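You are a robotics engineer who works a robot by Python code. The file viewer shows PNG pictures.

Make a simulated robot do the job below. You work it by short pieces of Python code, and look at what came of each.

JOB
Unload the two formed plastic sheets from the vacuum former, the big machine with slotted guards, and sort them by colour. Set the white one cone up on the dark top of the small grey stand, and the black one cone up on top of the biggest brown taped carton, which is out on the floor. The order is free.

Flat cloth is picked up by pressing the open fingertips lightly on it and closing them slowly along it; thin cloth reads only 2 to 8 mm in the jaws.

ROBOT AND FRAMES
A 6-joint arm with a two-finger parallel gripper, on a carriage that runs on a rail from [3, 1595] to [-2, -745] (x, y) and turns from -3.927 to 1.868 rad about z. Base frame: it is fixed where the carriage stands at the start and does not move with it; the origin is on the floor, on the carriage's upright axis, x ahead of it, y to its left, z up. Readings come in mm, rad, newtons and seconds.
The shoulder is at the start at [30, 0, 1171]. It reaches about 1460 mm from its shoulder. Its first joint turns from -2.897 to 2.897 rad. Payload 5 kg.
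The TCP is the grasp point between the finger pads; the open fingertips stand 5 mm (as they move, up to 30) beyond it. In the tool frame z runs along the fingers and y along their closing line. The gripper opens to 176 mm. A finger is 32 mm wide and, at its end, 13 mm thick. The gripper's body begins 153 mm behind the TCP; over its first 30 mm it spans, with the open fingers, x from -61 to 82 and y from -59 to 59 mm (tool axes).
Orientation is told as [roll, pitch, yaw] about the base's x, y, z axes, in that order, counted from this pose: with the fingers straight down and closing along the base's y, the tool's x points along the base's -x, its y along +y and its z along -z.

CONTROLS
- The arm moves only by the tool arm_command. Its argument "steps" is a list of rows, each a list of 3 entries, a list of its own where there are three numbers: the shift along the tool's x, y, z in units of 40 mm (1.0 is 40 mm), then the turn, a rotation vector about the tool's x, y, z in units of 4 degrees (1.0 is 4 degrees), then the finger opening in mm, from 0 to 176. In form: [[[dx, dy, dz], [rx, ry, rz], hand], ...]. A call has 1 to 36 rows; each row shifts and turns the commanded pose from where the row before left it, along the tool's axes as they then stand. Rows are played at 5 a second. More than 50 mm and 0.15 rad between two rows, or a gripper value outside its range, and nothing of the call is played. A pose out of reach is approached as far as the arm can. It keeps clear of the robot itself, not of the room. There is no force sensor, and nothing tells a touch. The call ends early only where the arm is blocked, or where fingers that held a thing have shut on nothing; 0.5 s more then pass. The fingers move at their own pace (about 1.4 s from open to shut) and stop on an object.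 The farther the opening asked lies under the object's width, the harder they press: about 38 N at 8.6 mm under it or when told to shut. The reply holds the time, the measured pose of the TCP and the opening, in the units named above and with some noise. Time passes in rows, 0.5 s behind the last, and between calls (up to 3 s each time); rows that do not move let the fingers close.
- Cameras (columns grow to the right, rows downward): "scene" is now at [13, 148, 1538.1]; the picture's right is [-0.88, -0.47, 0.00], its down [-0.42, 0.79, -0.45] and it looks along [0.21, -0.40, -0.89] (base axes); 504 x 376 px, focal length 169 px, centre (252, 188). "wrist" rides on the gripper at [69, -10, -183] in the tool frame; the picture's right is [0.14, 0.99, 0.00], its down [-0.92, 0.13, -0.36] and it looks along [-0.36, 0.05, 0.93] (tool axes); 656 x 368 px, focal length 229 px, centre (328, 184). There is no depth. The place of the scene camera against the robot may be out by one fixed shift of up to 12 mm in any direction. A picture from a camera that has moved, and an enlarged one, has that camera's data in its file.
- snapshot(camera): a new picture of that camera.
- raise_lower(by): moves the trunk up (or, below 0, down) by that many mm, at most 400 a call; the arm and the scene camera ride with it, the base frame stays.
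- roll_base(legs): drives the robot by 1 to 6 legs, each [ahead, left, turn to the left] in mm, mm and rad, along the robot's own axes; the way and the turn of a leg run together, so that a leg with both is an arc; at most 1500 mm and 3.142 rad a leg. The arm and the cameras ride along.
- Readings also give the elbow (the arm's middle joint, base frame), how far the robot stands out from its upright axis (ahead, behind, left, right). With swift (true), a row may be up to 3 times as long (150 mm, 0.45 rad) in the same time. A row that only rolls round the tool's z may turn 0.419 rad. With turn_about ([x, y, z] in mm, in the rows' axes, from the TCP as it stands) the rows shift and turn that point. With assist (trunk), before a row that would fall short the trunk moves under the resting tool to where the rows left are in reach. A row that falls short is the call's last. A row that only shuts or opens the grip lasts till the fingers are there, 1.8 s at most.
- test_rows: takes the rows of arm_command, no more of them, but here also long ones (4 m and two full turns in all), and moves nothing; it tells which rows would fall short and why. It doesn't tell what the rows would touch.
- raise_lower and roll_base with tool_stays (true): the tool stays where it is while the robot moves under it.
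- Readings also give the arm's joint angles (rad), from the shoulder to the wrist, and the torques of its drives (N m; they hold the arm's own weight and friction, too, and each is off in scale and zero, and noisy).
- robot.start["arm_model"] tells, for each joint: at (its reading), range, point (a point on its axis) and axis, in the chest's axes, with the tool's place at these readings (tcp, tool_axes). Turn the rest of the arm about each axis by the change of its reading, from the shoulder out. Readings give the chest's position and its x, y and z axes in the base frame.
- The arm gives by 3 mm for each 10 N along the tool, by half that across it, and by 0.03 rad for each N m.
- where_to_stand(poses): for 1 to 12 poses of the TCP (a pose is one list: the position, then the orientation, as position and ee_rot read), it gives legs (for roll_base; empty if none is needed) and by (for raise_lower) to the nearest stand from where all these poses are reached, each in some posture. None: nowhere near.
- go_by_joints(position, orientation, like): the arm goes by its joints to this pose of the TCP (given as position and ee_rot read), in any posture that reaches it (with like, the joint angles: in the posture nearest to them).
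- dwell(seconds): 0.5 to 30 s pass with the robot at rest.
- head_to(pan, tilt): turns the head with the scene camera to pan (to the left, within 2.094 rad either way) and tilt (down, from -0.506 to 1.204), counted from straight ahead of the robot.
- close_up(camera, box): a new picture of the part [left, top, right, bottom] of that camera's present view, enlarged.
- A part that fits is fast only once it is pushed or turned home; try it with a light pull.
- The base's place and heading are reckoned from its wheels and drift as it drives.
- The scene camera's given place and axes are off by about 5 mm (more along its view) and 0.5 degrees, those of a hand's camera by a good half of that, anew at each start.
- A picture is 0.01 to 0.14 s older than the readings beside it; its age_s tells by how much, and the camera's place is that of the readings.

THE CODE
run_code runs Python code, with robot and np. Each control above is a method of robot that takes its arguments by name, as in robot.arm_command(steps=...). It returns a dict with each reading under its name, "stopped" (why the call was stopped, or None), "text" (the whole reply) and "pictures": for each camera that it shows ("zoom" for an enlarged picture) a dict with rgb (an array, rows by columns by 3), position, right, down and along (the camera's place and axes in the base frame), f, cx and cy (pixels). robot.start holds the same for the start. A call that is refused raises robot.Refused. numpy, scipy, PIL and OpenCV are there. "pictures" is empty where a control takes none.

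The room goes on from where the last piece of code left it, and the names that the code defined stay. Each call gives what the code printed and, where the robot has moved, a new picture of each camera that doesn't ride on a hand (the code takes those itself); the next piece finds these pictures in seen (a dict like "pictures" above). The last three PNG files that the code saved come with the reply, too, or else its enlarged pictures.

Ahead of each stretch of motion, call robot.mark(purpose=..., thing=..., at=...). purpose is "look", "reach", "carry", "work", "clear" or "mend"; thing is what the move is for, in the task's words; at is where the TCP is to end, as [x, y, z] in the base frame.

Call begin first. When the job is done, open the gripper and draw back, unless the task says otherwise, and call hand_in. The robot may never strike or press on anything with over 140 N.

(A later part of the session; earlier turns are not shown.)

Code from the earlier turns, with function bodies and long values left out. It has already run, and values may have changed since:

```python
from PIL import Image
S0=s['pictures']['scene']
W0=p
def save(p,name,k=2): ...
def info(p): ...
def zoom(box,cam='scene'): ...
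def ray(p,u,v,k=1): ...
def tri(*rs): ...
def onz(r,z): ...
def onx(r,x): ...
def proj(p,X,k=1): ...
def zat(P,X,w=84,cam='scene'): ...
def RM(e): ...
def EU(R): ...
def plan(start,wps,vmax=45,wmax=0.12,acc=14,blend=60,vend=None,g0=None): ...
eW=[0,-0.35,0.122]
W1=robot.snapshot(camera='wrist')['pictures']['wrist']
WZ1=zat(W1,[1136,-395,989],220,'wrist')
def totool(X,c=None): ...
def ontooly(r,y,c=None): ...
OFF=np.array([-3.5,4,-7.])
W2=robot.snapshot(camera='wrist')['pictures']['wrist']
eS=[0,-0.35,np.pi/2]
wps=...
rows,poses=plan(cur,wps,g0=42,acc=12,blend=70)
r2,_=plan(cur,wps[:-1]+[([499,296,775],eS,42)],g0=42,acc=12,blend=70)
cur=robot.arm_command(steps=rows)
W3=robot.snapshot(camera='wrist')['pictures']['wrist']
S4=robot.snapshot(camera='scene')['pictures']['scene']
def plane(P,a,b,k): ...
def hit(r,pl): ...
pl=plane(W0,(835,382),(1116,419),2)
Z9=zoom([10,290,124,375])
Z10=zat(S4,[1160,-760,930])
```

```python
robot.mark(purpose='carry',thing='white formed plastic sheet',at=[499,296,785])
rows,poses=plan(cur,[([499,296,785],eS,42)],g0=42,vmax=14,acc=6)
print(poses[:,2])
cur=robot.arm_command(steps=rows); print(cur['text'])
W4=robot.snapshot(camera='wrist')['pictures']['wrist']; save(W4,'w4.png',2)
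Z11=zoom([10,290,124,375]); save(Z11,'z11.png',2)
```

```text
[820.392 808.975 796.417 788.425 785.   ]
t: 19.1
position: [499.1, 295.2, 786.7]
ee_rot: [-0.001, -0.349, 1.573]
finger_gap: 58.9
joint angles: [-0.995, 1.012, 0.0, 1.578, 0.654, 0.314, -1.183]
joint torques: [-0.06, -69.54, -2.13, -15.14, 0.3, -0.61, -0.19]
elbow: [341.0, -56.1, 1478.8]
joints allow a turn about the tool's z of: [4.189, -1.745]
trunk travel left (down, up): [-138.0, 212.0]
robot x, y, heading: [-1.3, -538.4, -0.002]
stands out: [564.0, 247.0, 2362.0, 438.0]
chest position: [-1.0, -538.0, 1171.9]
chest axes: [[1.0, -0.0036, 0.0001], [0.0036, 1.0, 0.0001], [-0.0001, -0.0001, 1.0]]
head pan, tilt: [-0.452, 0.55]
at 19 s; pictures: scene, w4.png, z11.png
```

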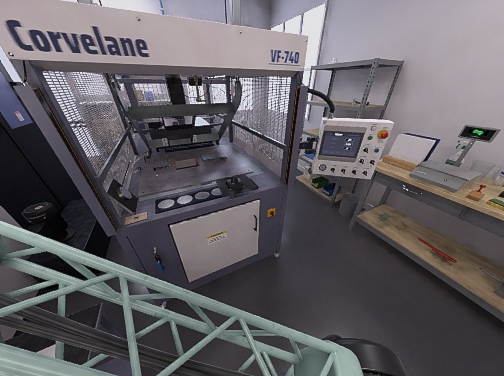

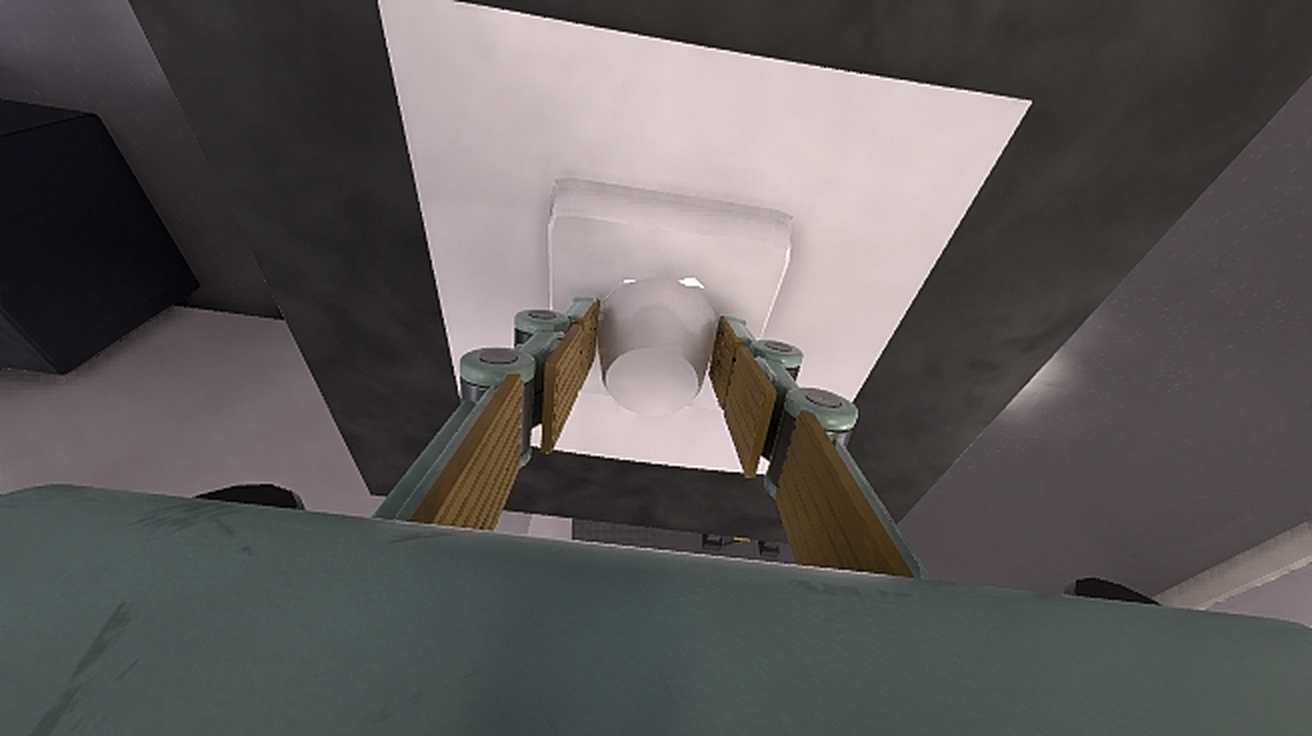

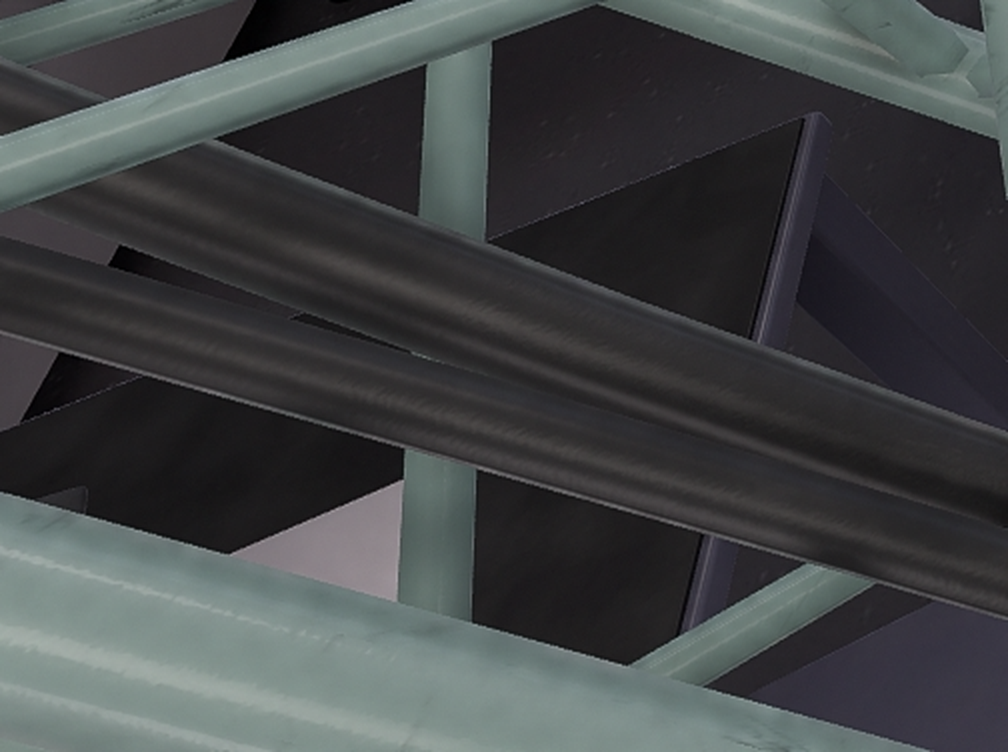

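```python
zS=RM(eS)[:,2]
tgt=np.array(cur['position'])+[0,-25,100]
robot.mark(purpose='clear',thing='white formed plastic sheet',at=tgt.round().tolist())
rows,poses=plan(cur,[(tgt,eS,100)],g0=100,vmax=40,acc=16)
cur=robot.arm_command(steps=[[[0,0,0],[0,0,0],100]]+rows); print(cur['text'])
W5=robot.snapshot(camera='wrist')['pictures']['wrist']; save(W5,'w5.png',2)
print(tri(ray(W4,1031,101,2),ray(W5,919,116,2)))
print('black cone',onz(ray(Z10,620,386,2.5),988.7))
C=[onz(ray(Z10,*q,2.5),917) for q in [(334,436),(464,688),(977,570),(787,348)]];print(C,np.mean(C,0))
```

```text
t: 21.6
position: [499.9, 271.7, 885.2]
ee_rot: [-0.001, -0.351, 1.573]
finger_gap: 100.3
joint angles: [-0.979, 0.874, 0.0, 1.644, 0.548, 0.38, -1.086]
joint torques: [0.4, -67.82, -1.42, -17.5, 0.24, -0.4, 0.06]
elbow: [320.5, -101.2, 1552.6]
joints allow a turn about the tool's z of: [4.014, -1.92]
trunk travel left (down, up): [-138.0, 212.0]
robot x, y, heading: [-1.3, -538.4, -0.002]
stands out: [578.0, 247.0, 2362.0, 438.0]
chest position: [-0.9, -537.8, 1171.9]
chest axes: [[1.0, -0.0036, -0.0001], [0.0036, 1.0, -0.0001], [0.0001, 0.0001, 1.0]]
head pan, tilt: [-0.452, 0.55]
(array([347.5, 192.9, 695.2]), [1.4, 1.4])
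black cone [1154.1 -752.6  988.7]
[array([1297.6, -635.5,  917. ]), array([1031.7, -623.6,  917. ]), array([1018.7, -888.1,  917. ]), array([1285.5, -903.3,  917. ])] [1158.375 -762.625  917.   ]
at 22 s; pictures: scene, w5.png
```

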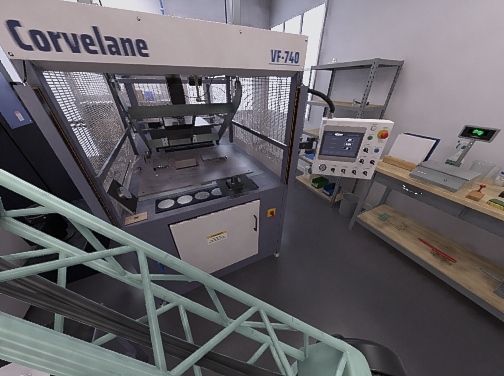

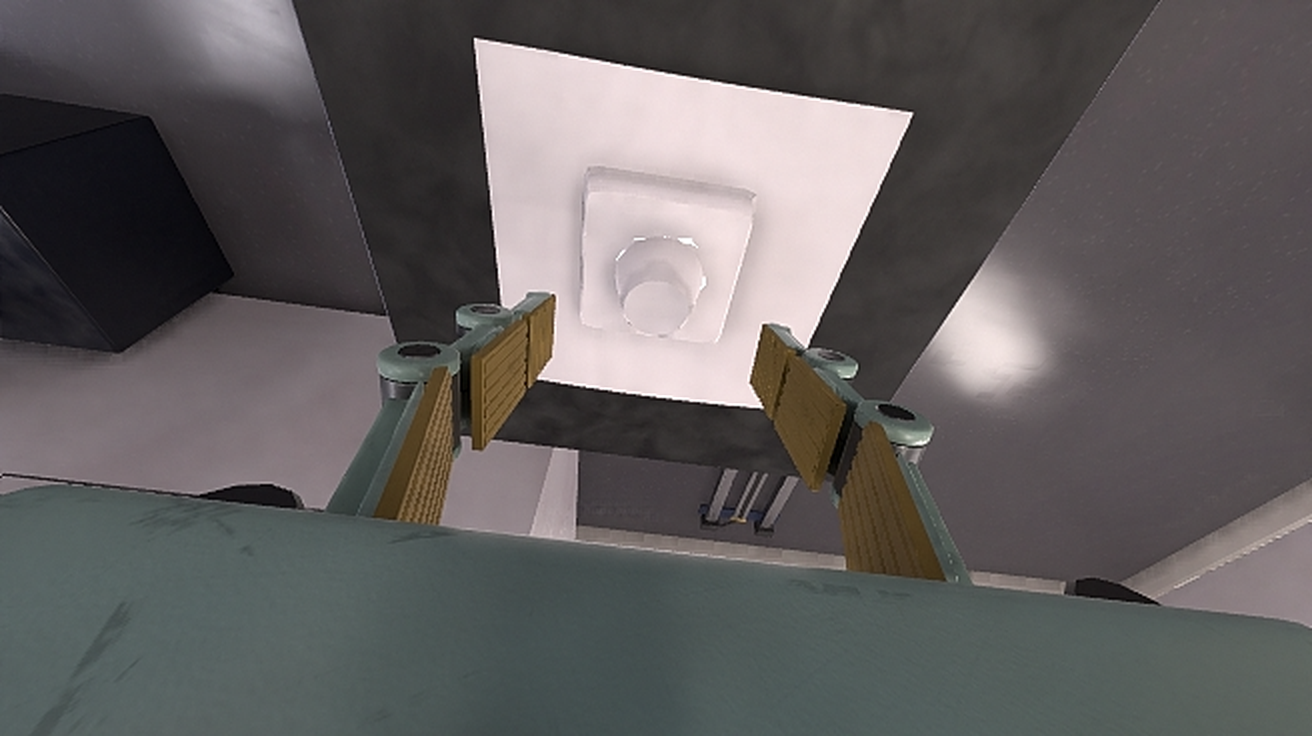

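```python
eB=[0,-0.35,-0.049]; zB=RM(eB)[:,2]
tipB=np.array([1150,-750,951]); gB=tipB-30*zB; preB=gB-95*zB
rows,poses=plan(cur,[([900,-430,1090],[0,-0.35,0.35],100),(preB,eB,100)],g0=100,blend=90)
t=robot.test_rows(steps=rows)['text']; print(len(rows),t)
r2,_=plan(cur,[(gB,eB,100)]); print(robot.test_rows(steps=r2)['text'])
if t.startswith('every'):
    robot.mark(purpose='reach',thing='black formed plastic sheet',at=gB.round().tolist())
    cur=robot.arm_command(steps=rows); print(cur['text'])
    W6=robot.snapshot(camera='wrist')['pictures']['wrist']; save(W6,'w6.png',2)
    WZ6=zat(W6,[1150,-750,980],220,'wrist'); save(WZ6,'wz6.png',2)
    S5=robot.snapshot(camera='scene')['pictures']['scene']
    Z12=zat(S5,[1140,-750,1010]); save(Z12,'z12.png',2.5)
```

```text
30 every row is in reach
every row is in reach
t: 28.0
position: [1107.1, -750.5, 1067.3]
ee_rot: [0.006, -0.342, -0.052]
finger_gap: 100.3
joint angles: [0.209, 0.909, 0.0, 1.089, 0.084, 0.806, -0.209]
joint torques: [0.38, -74.07, -1.56, -23.41, 0.13, -0.9, -0.14]
elbow: [554.7, -651.4, 1536.7]
joints allow a turn about the tool's z of: [3.142, -2.793]
trunk travel left (down, up): [-138.0, 212.0]
robot x, y, heading: [-1.3, -538.4, -0.002]
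stands out: [1134.0, 247.0, 2362.0, 438.0]
chest position: [-0.9, -537.8, 1171.9]
chest axes: [[1.0, -0.0036, 0.0], [0.0036, 1.0, -0.0001], [0.0, 0.0001, 1.0]]
head pan, tilt: [-0.452, 0.55]
at 28 s; pictures: scene, w6.png, wz6.png, z12.png
```

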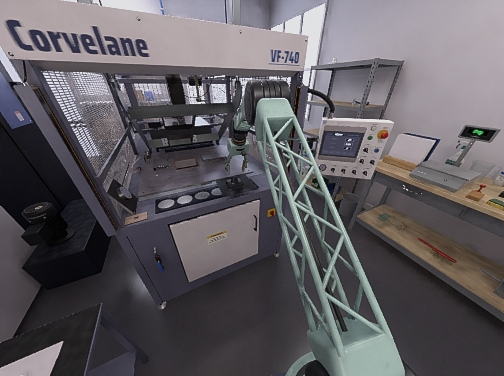

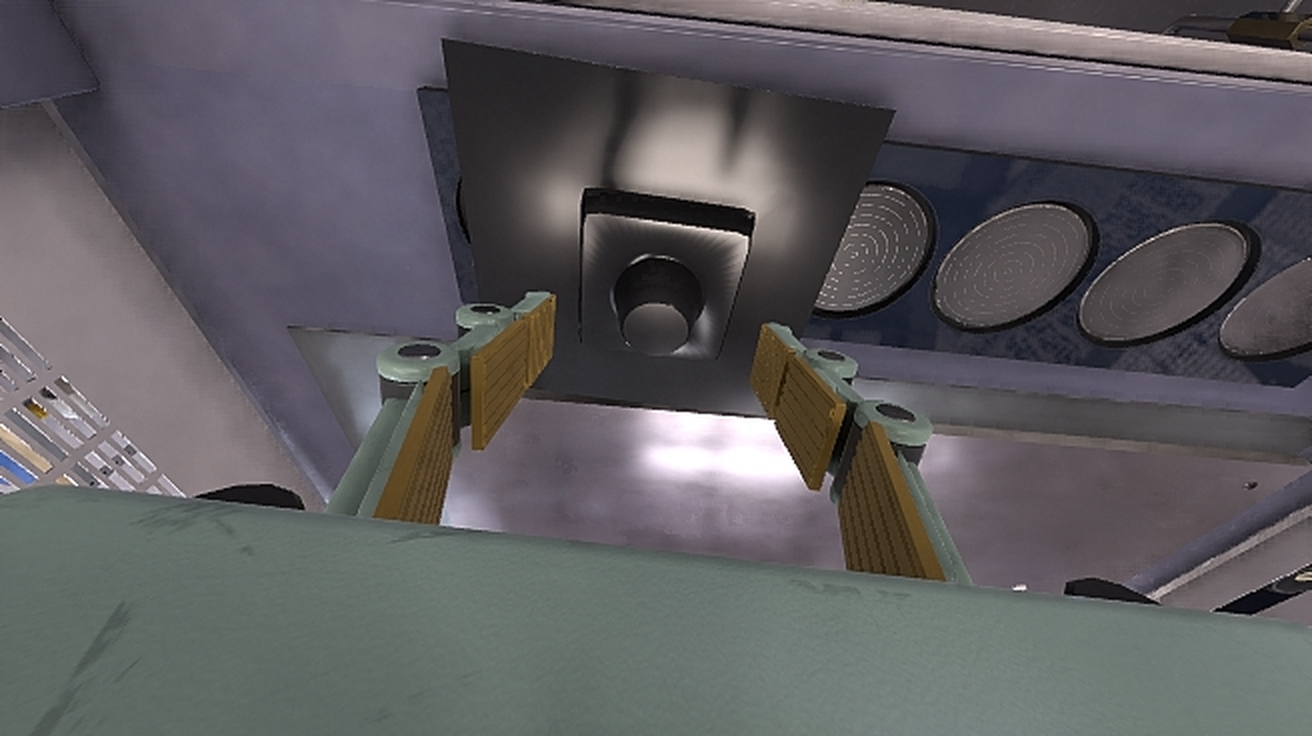

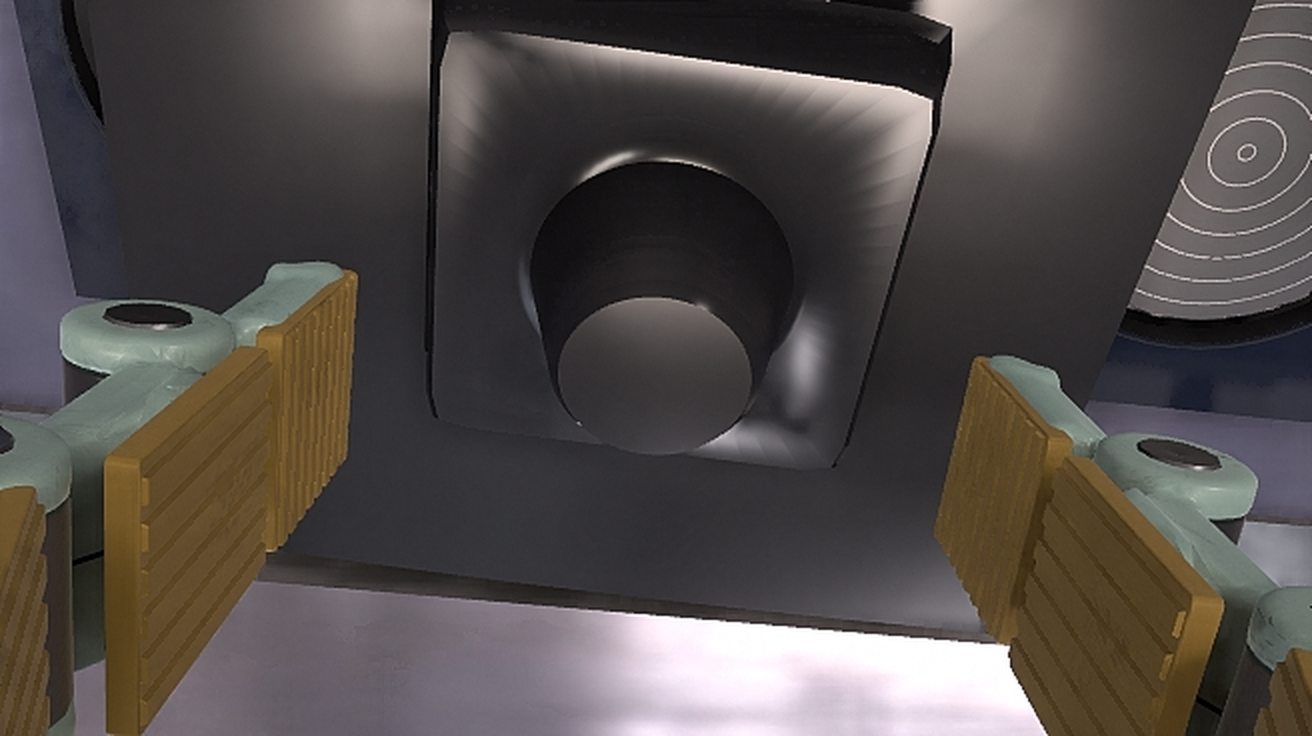

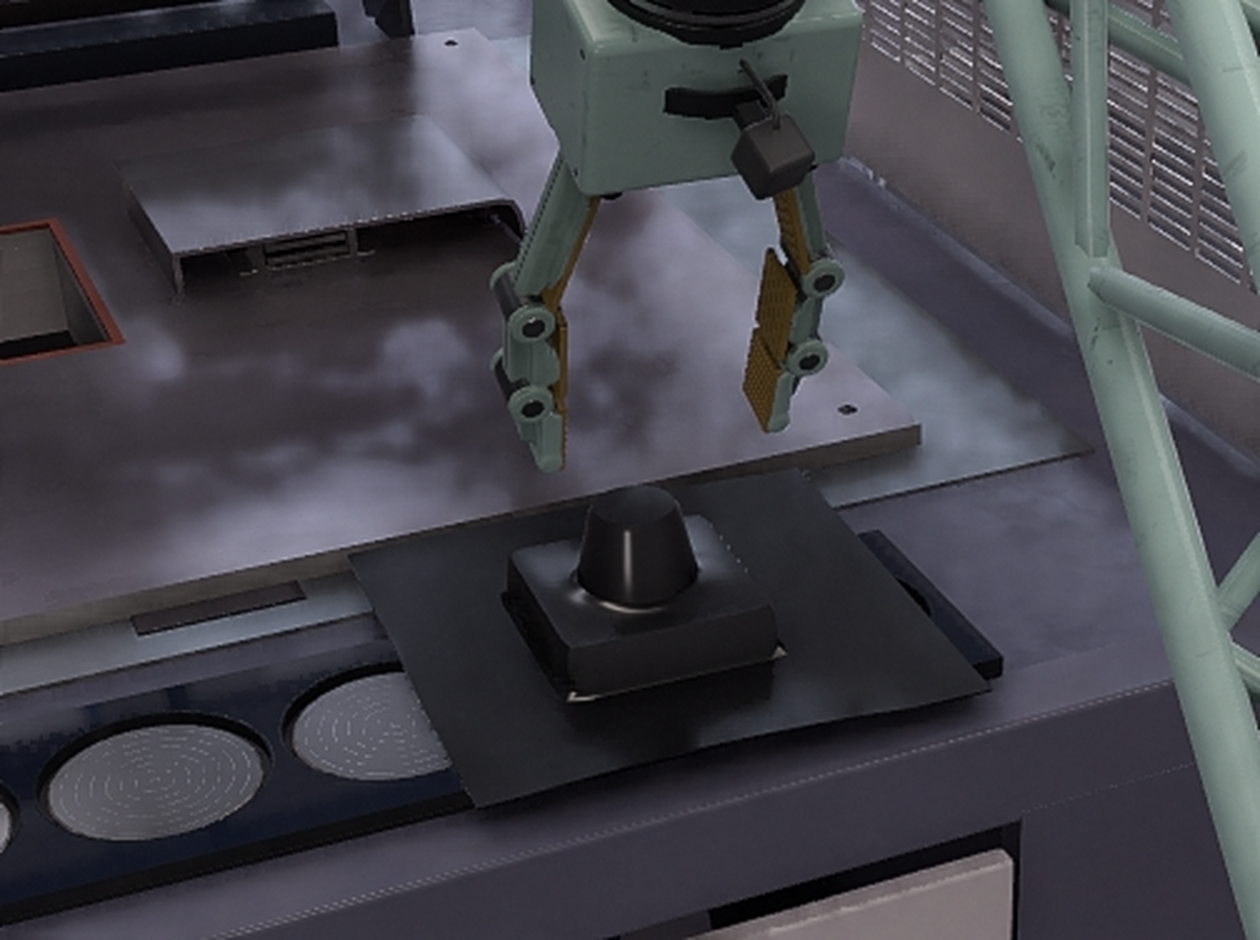

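```python
sh=lambda r:(r[0]+OFF,r[1])
print(tri(ray(WZ6,655,376,2),sh(ray(Z12,634,506,2.5))))
print(tri(ray(WZ6,655,376,2),ray(W1,58,194,2)))
print(onz(ray(WZ6,655,376,2),980),onz(ray(WZ1,675,337,2),980))
a=onz(ray(WZ6,531,258,2),937);b=onz(ray(WZ6,794,288,2),937);print((a+b)/2,np.linalg.norm(a-b))
a=onz(ray(W6,442,39,2),904);b=onz(ray(W6,896,110,2),904);print(a,b,np.linalg.norm(a-b),np.arctan2(-(b-a)[0],(b-a)[1]))
print('disc centre',tri(ray(W6,854,253,2),ray(W1,377,172,2)))
```

```text
(array([1152.4, -750.1,  979.9]), [1.3, 1.3])
(array([1153.7, -751. ,  975.1]), [1.0, 1.0])
[1151.4 -751.1  980. ] [1131.8 -392.9  980. ]
[1152.4  -750.85  937.  ] 62.925749896207016
[1017.8 -885.8  904. ] [1030.6 -619.8  904. ] 266.30779184995697 -0.048083210401111014
disc centre (array([1126.9, -607.8,  896.3]), [0.6, 0.6])
at 28 s; pictures: none, as the robot has not moved
```

```python
tipB=np.array([1151.5,-751,950.5]); gB=tipB-30*zB
robot.mark(purpose='reach',thing='black formed plastic sheet',at=gB.round().tolist())
rows,poses=plan(cur,[(gB,eB,84)],vmax=30,acc=12)
rows+=[[[0,0,0],[0,0,0],42]]
cur=robot.arm_command(steps=rows); print(gB,cur['text']); gripB=cur
W7=robot.snapshot(camera='wrist')['pictures']['wrist']; save(W7,'w7.png',2)
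Z13=zat(S5,[1140,-750,980]); save(Z13,'z13.png',2.5)
# panel and bench
for q in [(984,302),(925,448)]:
    print('panel edge',[(lambda o,d:(o+d*(y-o[1])/d[1]).round())(*ray(S4,*q,2.5)) for y in (-1400,-1450,-1500)])
print('bench leg',onz(ray(S4,876,573,2.5),0),onz(ray(S0,1098,342,3),0))
print('wall',onz(ray(S0,1462,372,3),0),onz(ray(S0,1510,715,3),0))
```

```text
[1141.225 -750.496  978.681] t: 30.4
position: [1140.5, -750.5, 980.0]
ee_rot: [-0.002, -0.356, -0.05]
finger_gap: 60.1
joint angles: [0.201, 1.025, 0.0, 1.031, 0.075, 0.735, -0.201]
joint torques: [0.02, -78.36, -1.18, -22.88, 0.14, -1.16, -0.15]
elbow: [596.2, -654.2, 1471.3]
joints allow a turn about the tool's z of: [3.142, -2.793]
trunk travel left (down, up): [-138.0, 212.0]
robot x, y, heading: [-1.3, -538.4, -0.002]
stands out: [1169.0, 247.0, 2362.0, 438.0]
chest position: [-0.9, -537.9, 1171.9]
chest axes: [[1.0, -0.0036, 0.0], [0.0036, 1.0, 0.0], [0.0, 0.0, 1.0]]
head pan, tilt: [-0.452, 0.55]
panel edge [array([  565., -1400.,  1433.]), array([  589., -1450.,  1425.]), array([  612., -1500.,  1418.])]
panel edge [array([  562., -1400.,  1103.]), array([  586., -1450.,  1079.]), array([  610., -1500.,  1056.])]
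bench leg [  931.6 -2202.8     0. ] [ -432.  -2216.1     0. ]
wall [-1827.  -2748.9     0. ] [-1824.2 -1148.3     0. ]
at 30 s; pictures: scene, w7.png, z13.png
```

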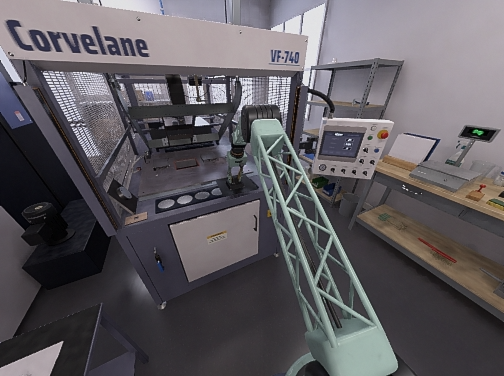

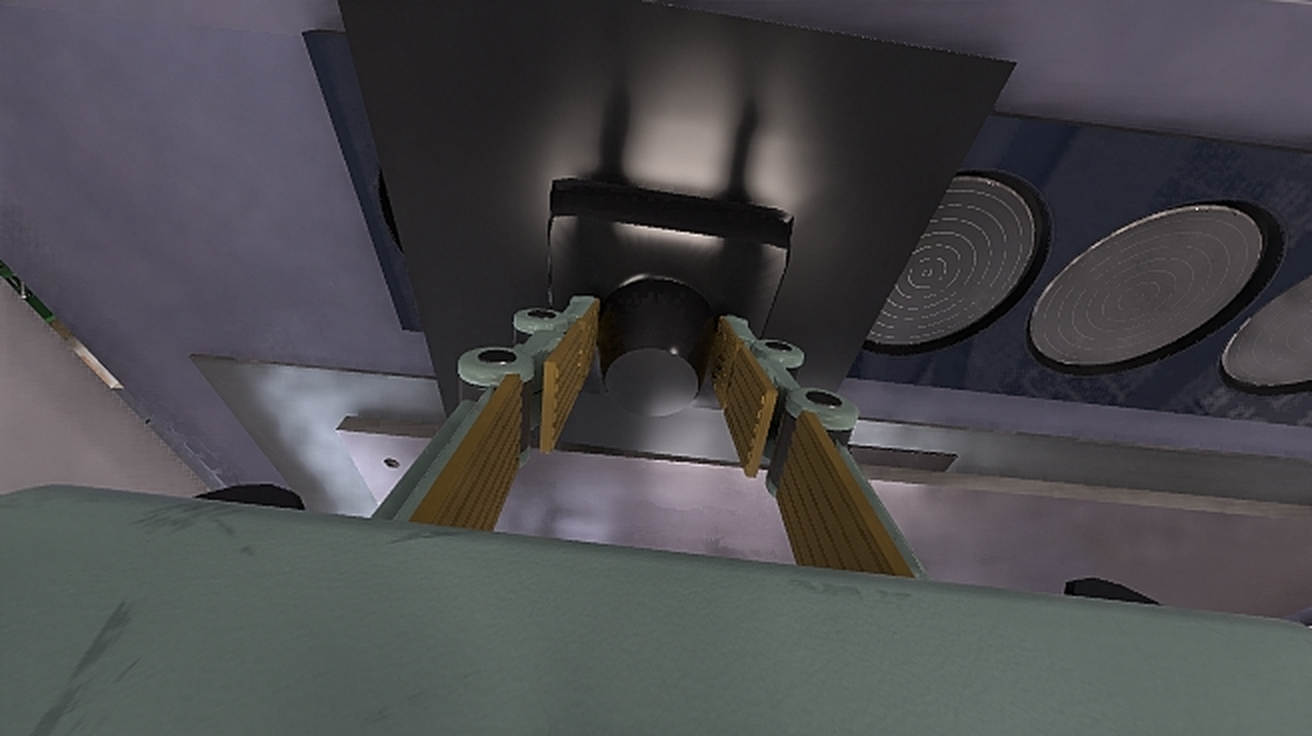

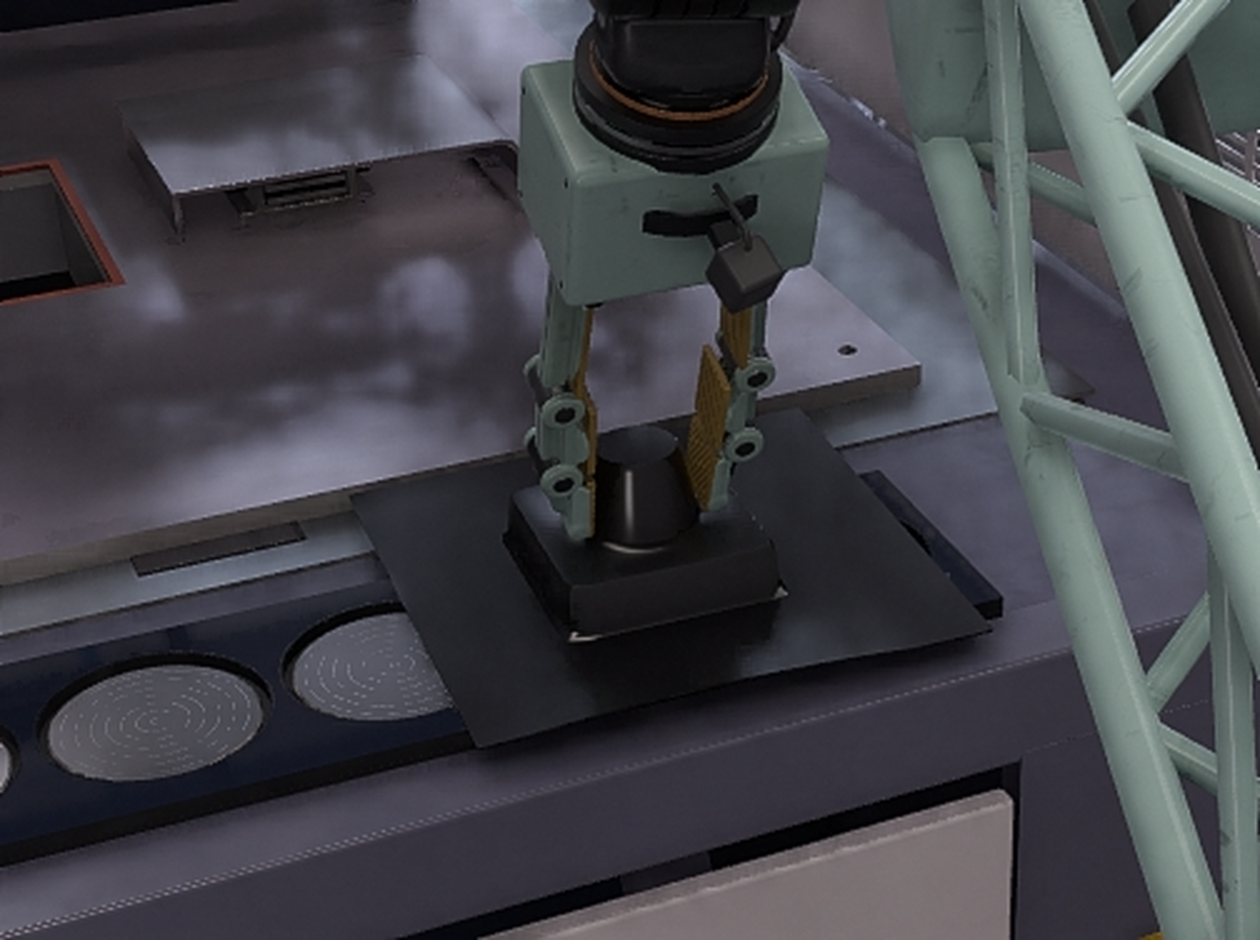

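```python
wps=[([1132,-750,1060],eB,42),([620,-690,1060],[0,-0.35,-0.12],42)]
rows,poses=plan(cur,wps,g0=42,acc=12,blend=60)
t=robot.test_rows(steps=rows)['text']; print(len(rows),t); print(poses[:6])
if t.startswith('every'):
    robot.mark(purpose='carry',thing='black formed plastic sheet',at=[-1015,-325,420])
    cur=robot.arm_command(steps=rows); print(cur['text'])
    W8=robot.snapshot(camera='wrist')['pictures']['wrist']; save(W8,'w8.png',2)
```

```text
17 every row is in reach
[[1139.258 -750.427  991.689   -0.002   -0.355   -0.05    42.   ]
 [1136.774 -750.281 1015.066   -0.001   -0.353   -0.05    42.   ]
 [1123.453 -748.87  1039.38    -0.001   -0.352   -0.051   42.   ]
 [1095.38  -745.69  1056.978   -0.      -0.35    -0.054   42.   ]
 [1054.297 -740.894 1060.       0.      -0.35    -0.06    42.   ]
 [1010.517 -735.764 1060.       0.      -0.35    -0.066   42.   ]]
t: 34.2
position: [619.0, -689.2, 1058.6]
ee_rot: [-0.001, -0.353, -0.121]
finger_gap: 60.1
joint angles: [0.278, 0.321, 0.0, 2.365, 0.468, 0.12, -0.618]
joint torques: [0.44, -35.5, -1.46, -15.48, 0.17, -0.94, -0.11]
elbow: [265.3, -607.4, 1773.0]
joints allow a turn about the tool's z of: [3.665, -2.443]
trunk travel left (down, up): [-138.0, 212.0]
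robot x, y, heading: [-1.3, -538.4, -0.002]
stands out: [650.0, 247.0, 2362.0, 438.0]
chest position: [-0.9, -537.9, 1171.9]
chest axes: [[1.0, -0.0036, 0.0], [0.0036, 1.0, 0.0], [0.0, 0.0, 1.0]]
head pan, tilt: [-0.452, 0.55]
at 34 s; pictures: scene, w8.png
```

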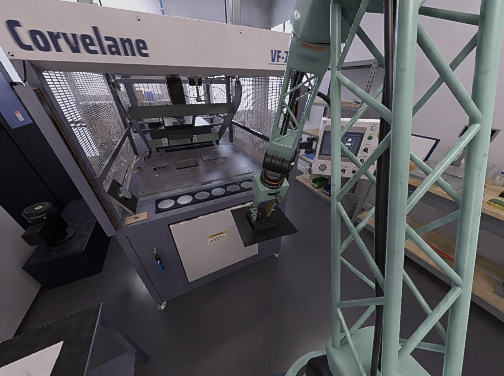

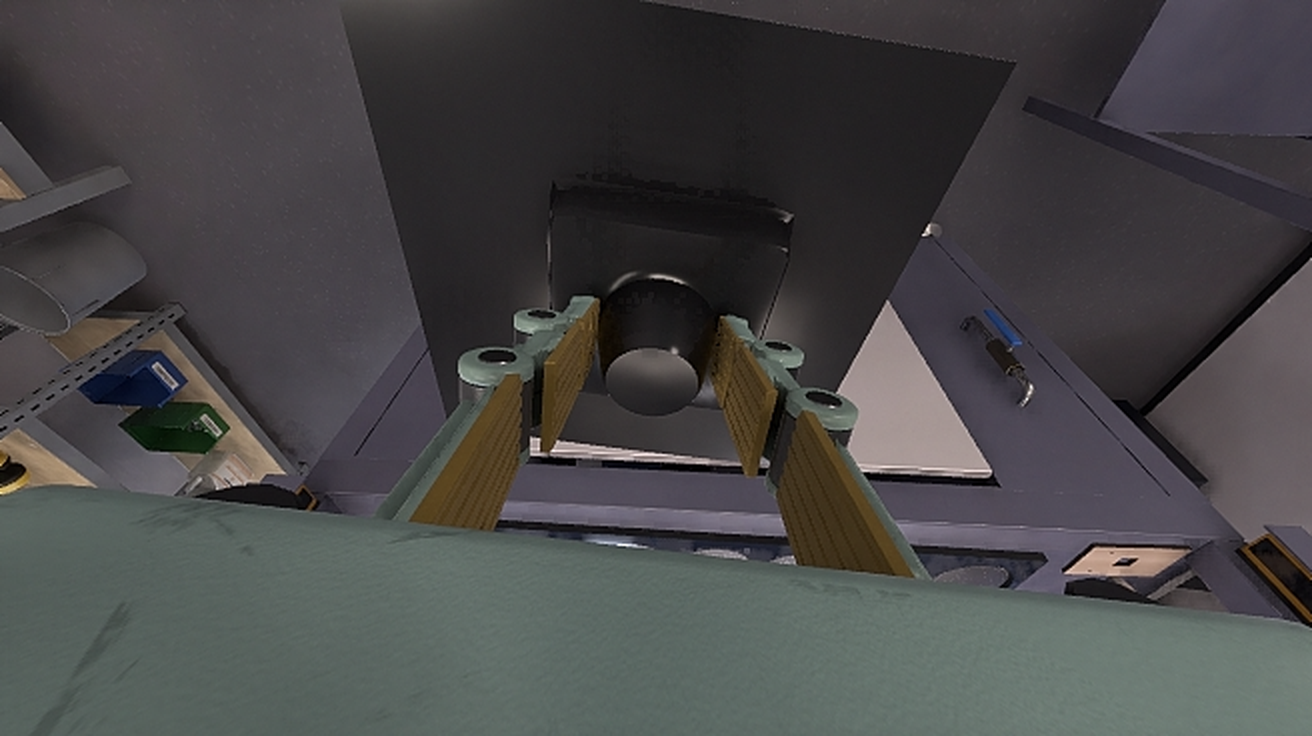

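```python
robot.mark(purpose='carry',thing='black formed plastic sheet',at=[-1015,-325,420])
cur=robot.roll_base(legs=[[0,0,-2.55]]); print(cur['text'])
S6=robot.snapshot(camera='scene')['pictures']['scene']; save(S6,'s6.png',2.5)
Z14=zat(S6,[-1028,-325,280],170); save(Z14,'z14.png',2.5)
W9=robot.snapshot(camera='wrist')['pictures']['wrist']; save(W9,'w9.png',2)
```

```text
t: 40.5
position: [-600.2, -758.1, 1058.7]
ee_rot: [-0.001, -0.352, -2.666]
finger_gap: 60.1
joint angles: [0.279, 0.321, 0.0, 2.363, 0.471, 0.124, -0.623]
joint torques: [-0.56, -35.98, -1.86, -14.76, 0.36, -0.98, -0.26]
elbow: [-262.9, -629.4, 1774.0]
trunk travel left (down, up): [-138.0, 212.0]
robot x, y, heading: [-0.5, -534.0, -2.556]
stands out: [651.0, 1430.0, 439.0, 2035.0]
chest position: [-1.3, -537.5, 1171.9]
chest axes: [[-0.8309, -0.5564, 0.0], [0.5564, -0.8309, 0.0001], [-0.0001, 0.0, 1.0]]
head pan, tilt: [-0.452, 0.55]
at 41 s; pictures: scene, s6.png, z14.png, w9.png
```

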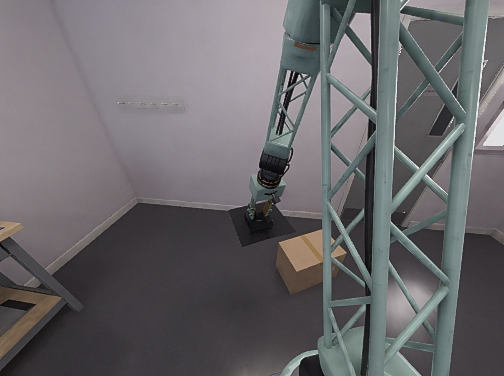

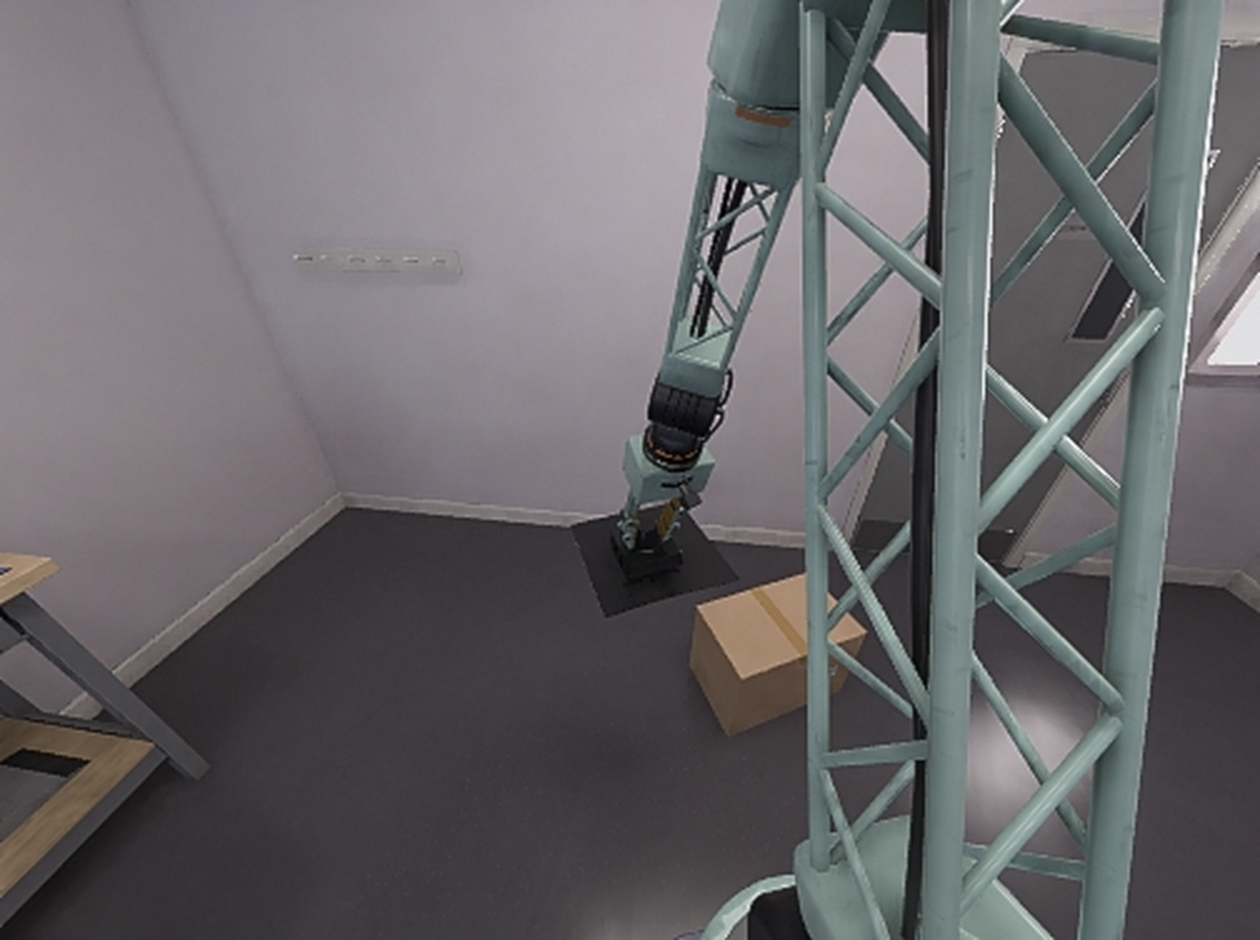

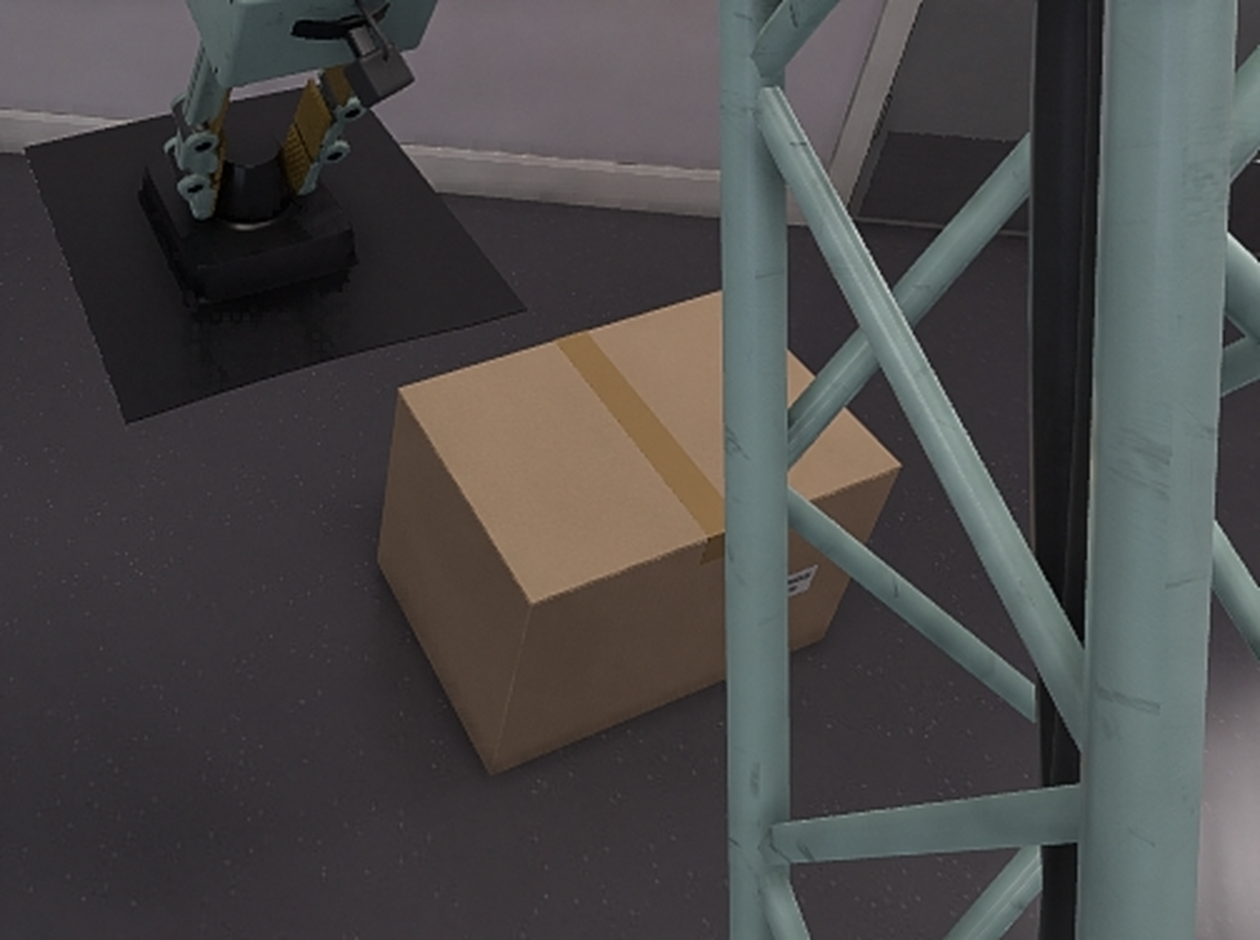

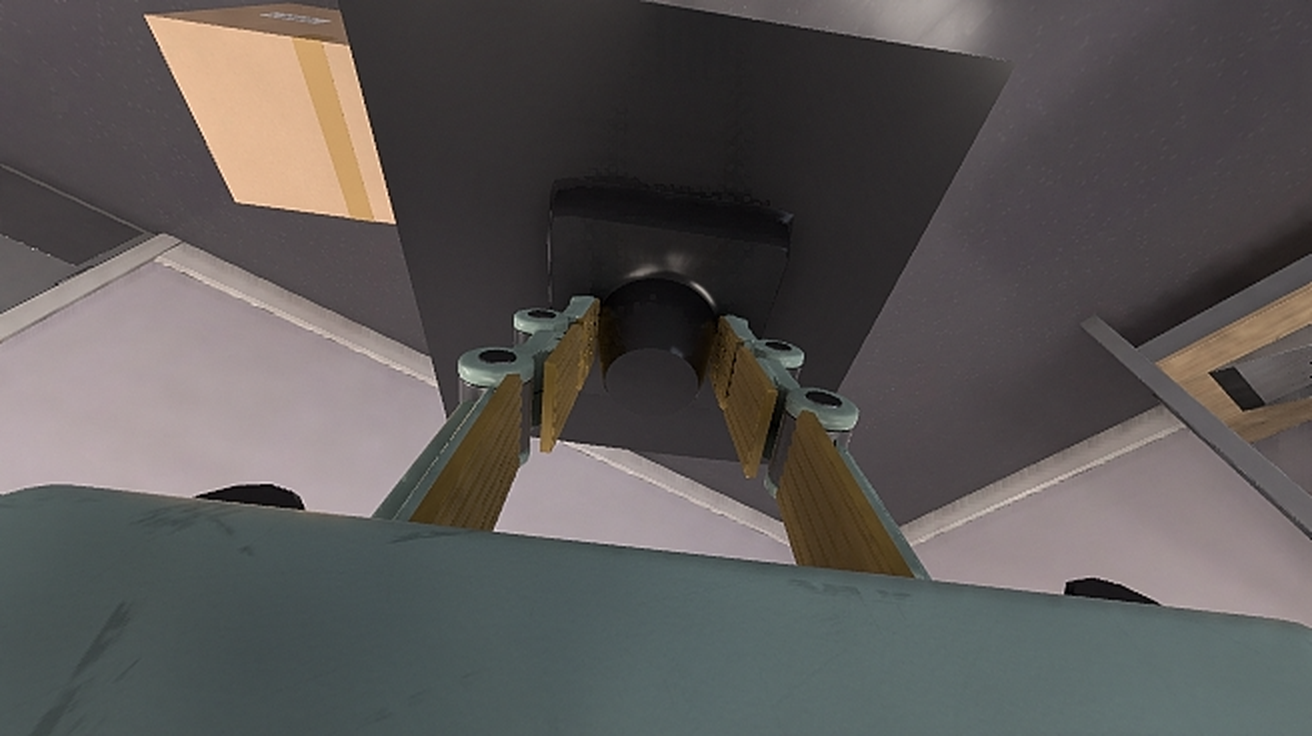

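```python
print(tri(ray(Z14,532,603,2.5),ray(S0,1196,734,3)))
print(tri(ray(Z14,399,388,2.5),ray(S0,1329,735,3)))
print(tri(ray(Z14,901,465,2.5),ray(S0,1302,1022,3)),tri(ray(Z14,901,465,2.5),ray(W9,144,14,2)))
print(tri(ray(W9,235,202,2),ray(S0,1467,1022,3)))
print('floor',tri(ray(Z14,493,774,2.5),ray(S0,1103,752,3)),onz(ray(Z14,493,774,2.5),0))
for h in (330,340,350):
    c=[onz(ray(Z14,*q,2.5),h) for q in [(532,603),(399,388),(901,465)]]
    w=[onz(ray(W9,*q,2),h) for q in [(144,14),(235,202),(307,40),(362,220)]]
    print(h,c,(c[1]+c[2])/2,np.arctan2(*(c[1]-c[0])[[1,0]]));print('   ',w,(w[2]+w[3])/2,np.arctan2(*(w[1]-w[0])[[1,0]]))
# sheet centre from TCP
a=np.array([1017.8,-885.8]);b=np.array([1030.6,-619.8]);f=np.array([np.cos(-.048),np.sin(-.048)]);l=np.array([-f[1],f[0]])
c=(a+b)/2+133*f-np.array(gripB['position'][:2]);print(c@f,c@l)
```

```text
(array([-788.4, -477.7,  342.8]), [5.2, 5.2])
(array([-1055.8,  -617.5,   342. ]), [5.4, 5.4])
(array([-1025.9,   -33.2,   336.6]), [6.6, 6.6]) (array([-997.8,  -55. ,  377. ]), [2.2, 2.2])
(array([-1276.5,  -171.2,   346.2]), [2.8, 2.8])
floor (array([-785.7, -477.3,    3. ]), [5.8, 5.8]) [-793.7 -476.5    0. ]
330 [array([-803.1, -474.7,  330. ]), array([-1073.6,  -616.2,   330. ]), array([-1040.2,   -27.3,   330. ])] [-1056.9   -321.75   330.  ] -2.6596320737245183
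    [array([-1024.4,   -21.3,   330. ]), array([-1295.2,  -159.7,   330. ]), array([-909.5, -244.8,  330. ]), array([-1180.5,  -383.2,   330. ])] [-1045.  -314.   330.] -2.669121744150854
340 [array([-796.5, -476.6,  340. ]), array([-1064.8,  -617. ,   340. ]), array([-1031.7,   -32.7,   340. ])] [-1048.25  -324.85   340.  ] -2.6594833314095085
    [array([-1018.3,   -29. ,   340. ]), array([-1286.1,  -165.8,   340. ]), array([-904.7, -249.9,  340. ]), array([-1172.6,  -386.8,   340. ])] [-1038.65  -318.35   340.  ] -2.669319440547842
350 [array([-789.8, -478.5,  350. ]), array([-1056. ,  -617.8,   350. ]), array([-1023.2,   -38.2,   350. ])] [-1039.6  -328.    350. ] -2.659486518951977
    [array([-1012.2,   -36.6,   350. ]), array([-1276.9,  -171.9,   350. ]), array([-900., -255.,  350.]), array([-1164.7,  -390.3,   350. ])] [-1032.35  -322.65   350.  ] -2.669069092941274
16.944309489559622 -7.877607514018011
at 41 s; pictures: none, as the robot has not moved
```

```python
eC=[0,-0.353,-2.665]
wps=[([-1021,-319,560],eC,42),([-1021,-319,465],eC,42)]
rows,poses=plan(cur,wps,g0=42,acc=12,blend=70)
t=robot.test_rows(steps=rows)['text']; print(len(rows),t)
r2,_=plan(cur,[wps[0],([-1021,-319,395],eC,42)],g0=42); t2=robot.test_rows(steps=r2)['text']; print(t2)
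if t.startswith('every') and t2.startswith('every'):
    robot.mark(purpose='carry',thing='black formed plastic sheet',at=[-1021,-319,416])
    cur=robot.arm_command(steps=rows); print(cur['text'])
    W10=robot.snapshot(camera='wrist')['pictures']['wrist']; save(W10,'w10.png',2)
    S7=robot.snapshot(camera='scene')['pictures']['scene']
    Z15=zat(S7,[-1040,-320,380],100); save(Z15,'z15.png',2.5)
```

```text
24 every row is in reach
every row is in reach
t: 45.9
position: [-1020.9, -320.3, 464.5]
ee_rot: [0.0, -0.352, -2.665]
finger_gap: 60.1
joint angles: [0.901, 1.527, 0.0, 1.059, 0.707, 0.386, -1.424]
joint torques: [0.27, -81.49, -1.13, -16.68, 0.37, -0.04, -0.01]
elbow: [-644.6, -352.7, 1156.7]
joints allow a turn about the tool's z of: [4.363, -1.571]
trunk travel left (down, up): [-138.0, 212.0]
robot x, y, heading: [-0.5, -534.0, -2.556]
stands out: [755.0, 1431.0, 439.0, 2034.0]
chest position: [-1.2, -537.5, 1171.9]
chest axes: [[-0.8307, -0.5568, 0.0], [0.5568, -0.8307, 0.0], [0.0, 0.0, 1.0]]
head pan, tilt: [-0.452, 0.55]
at 46 s; pictures: scene, w10.png, z15.png
```

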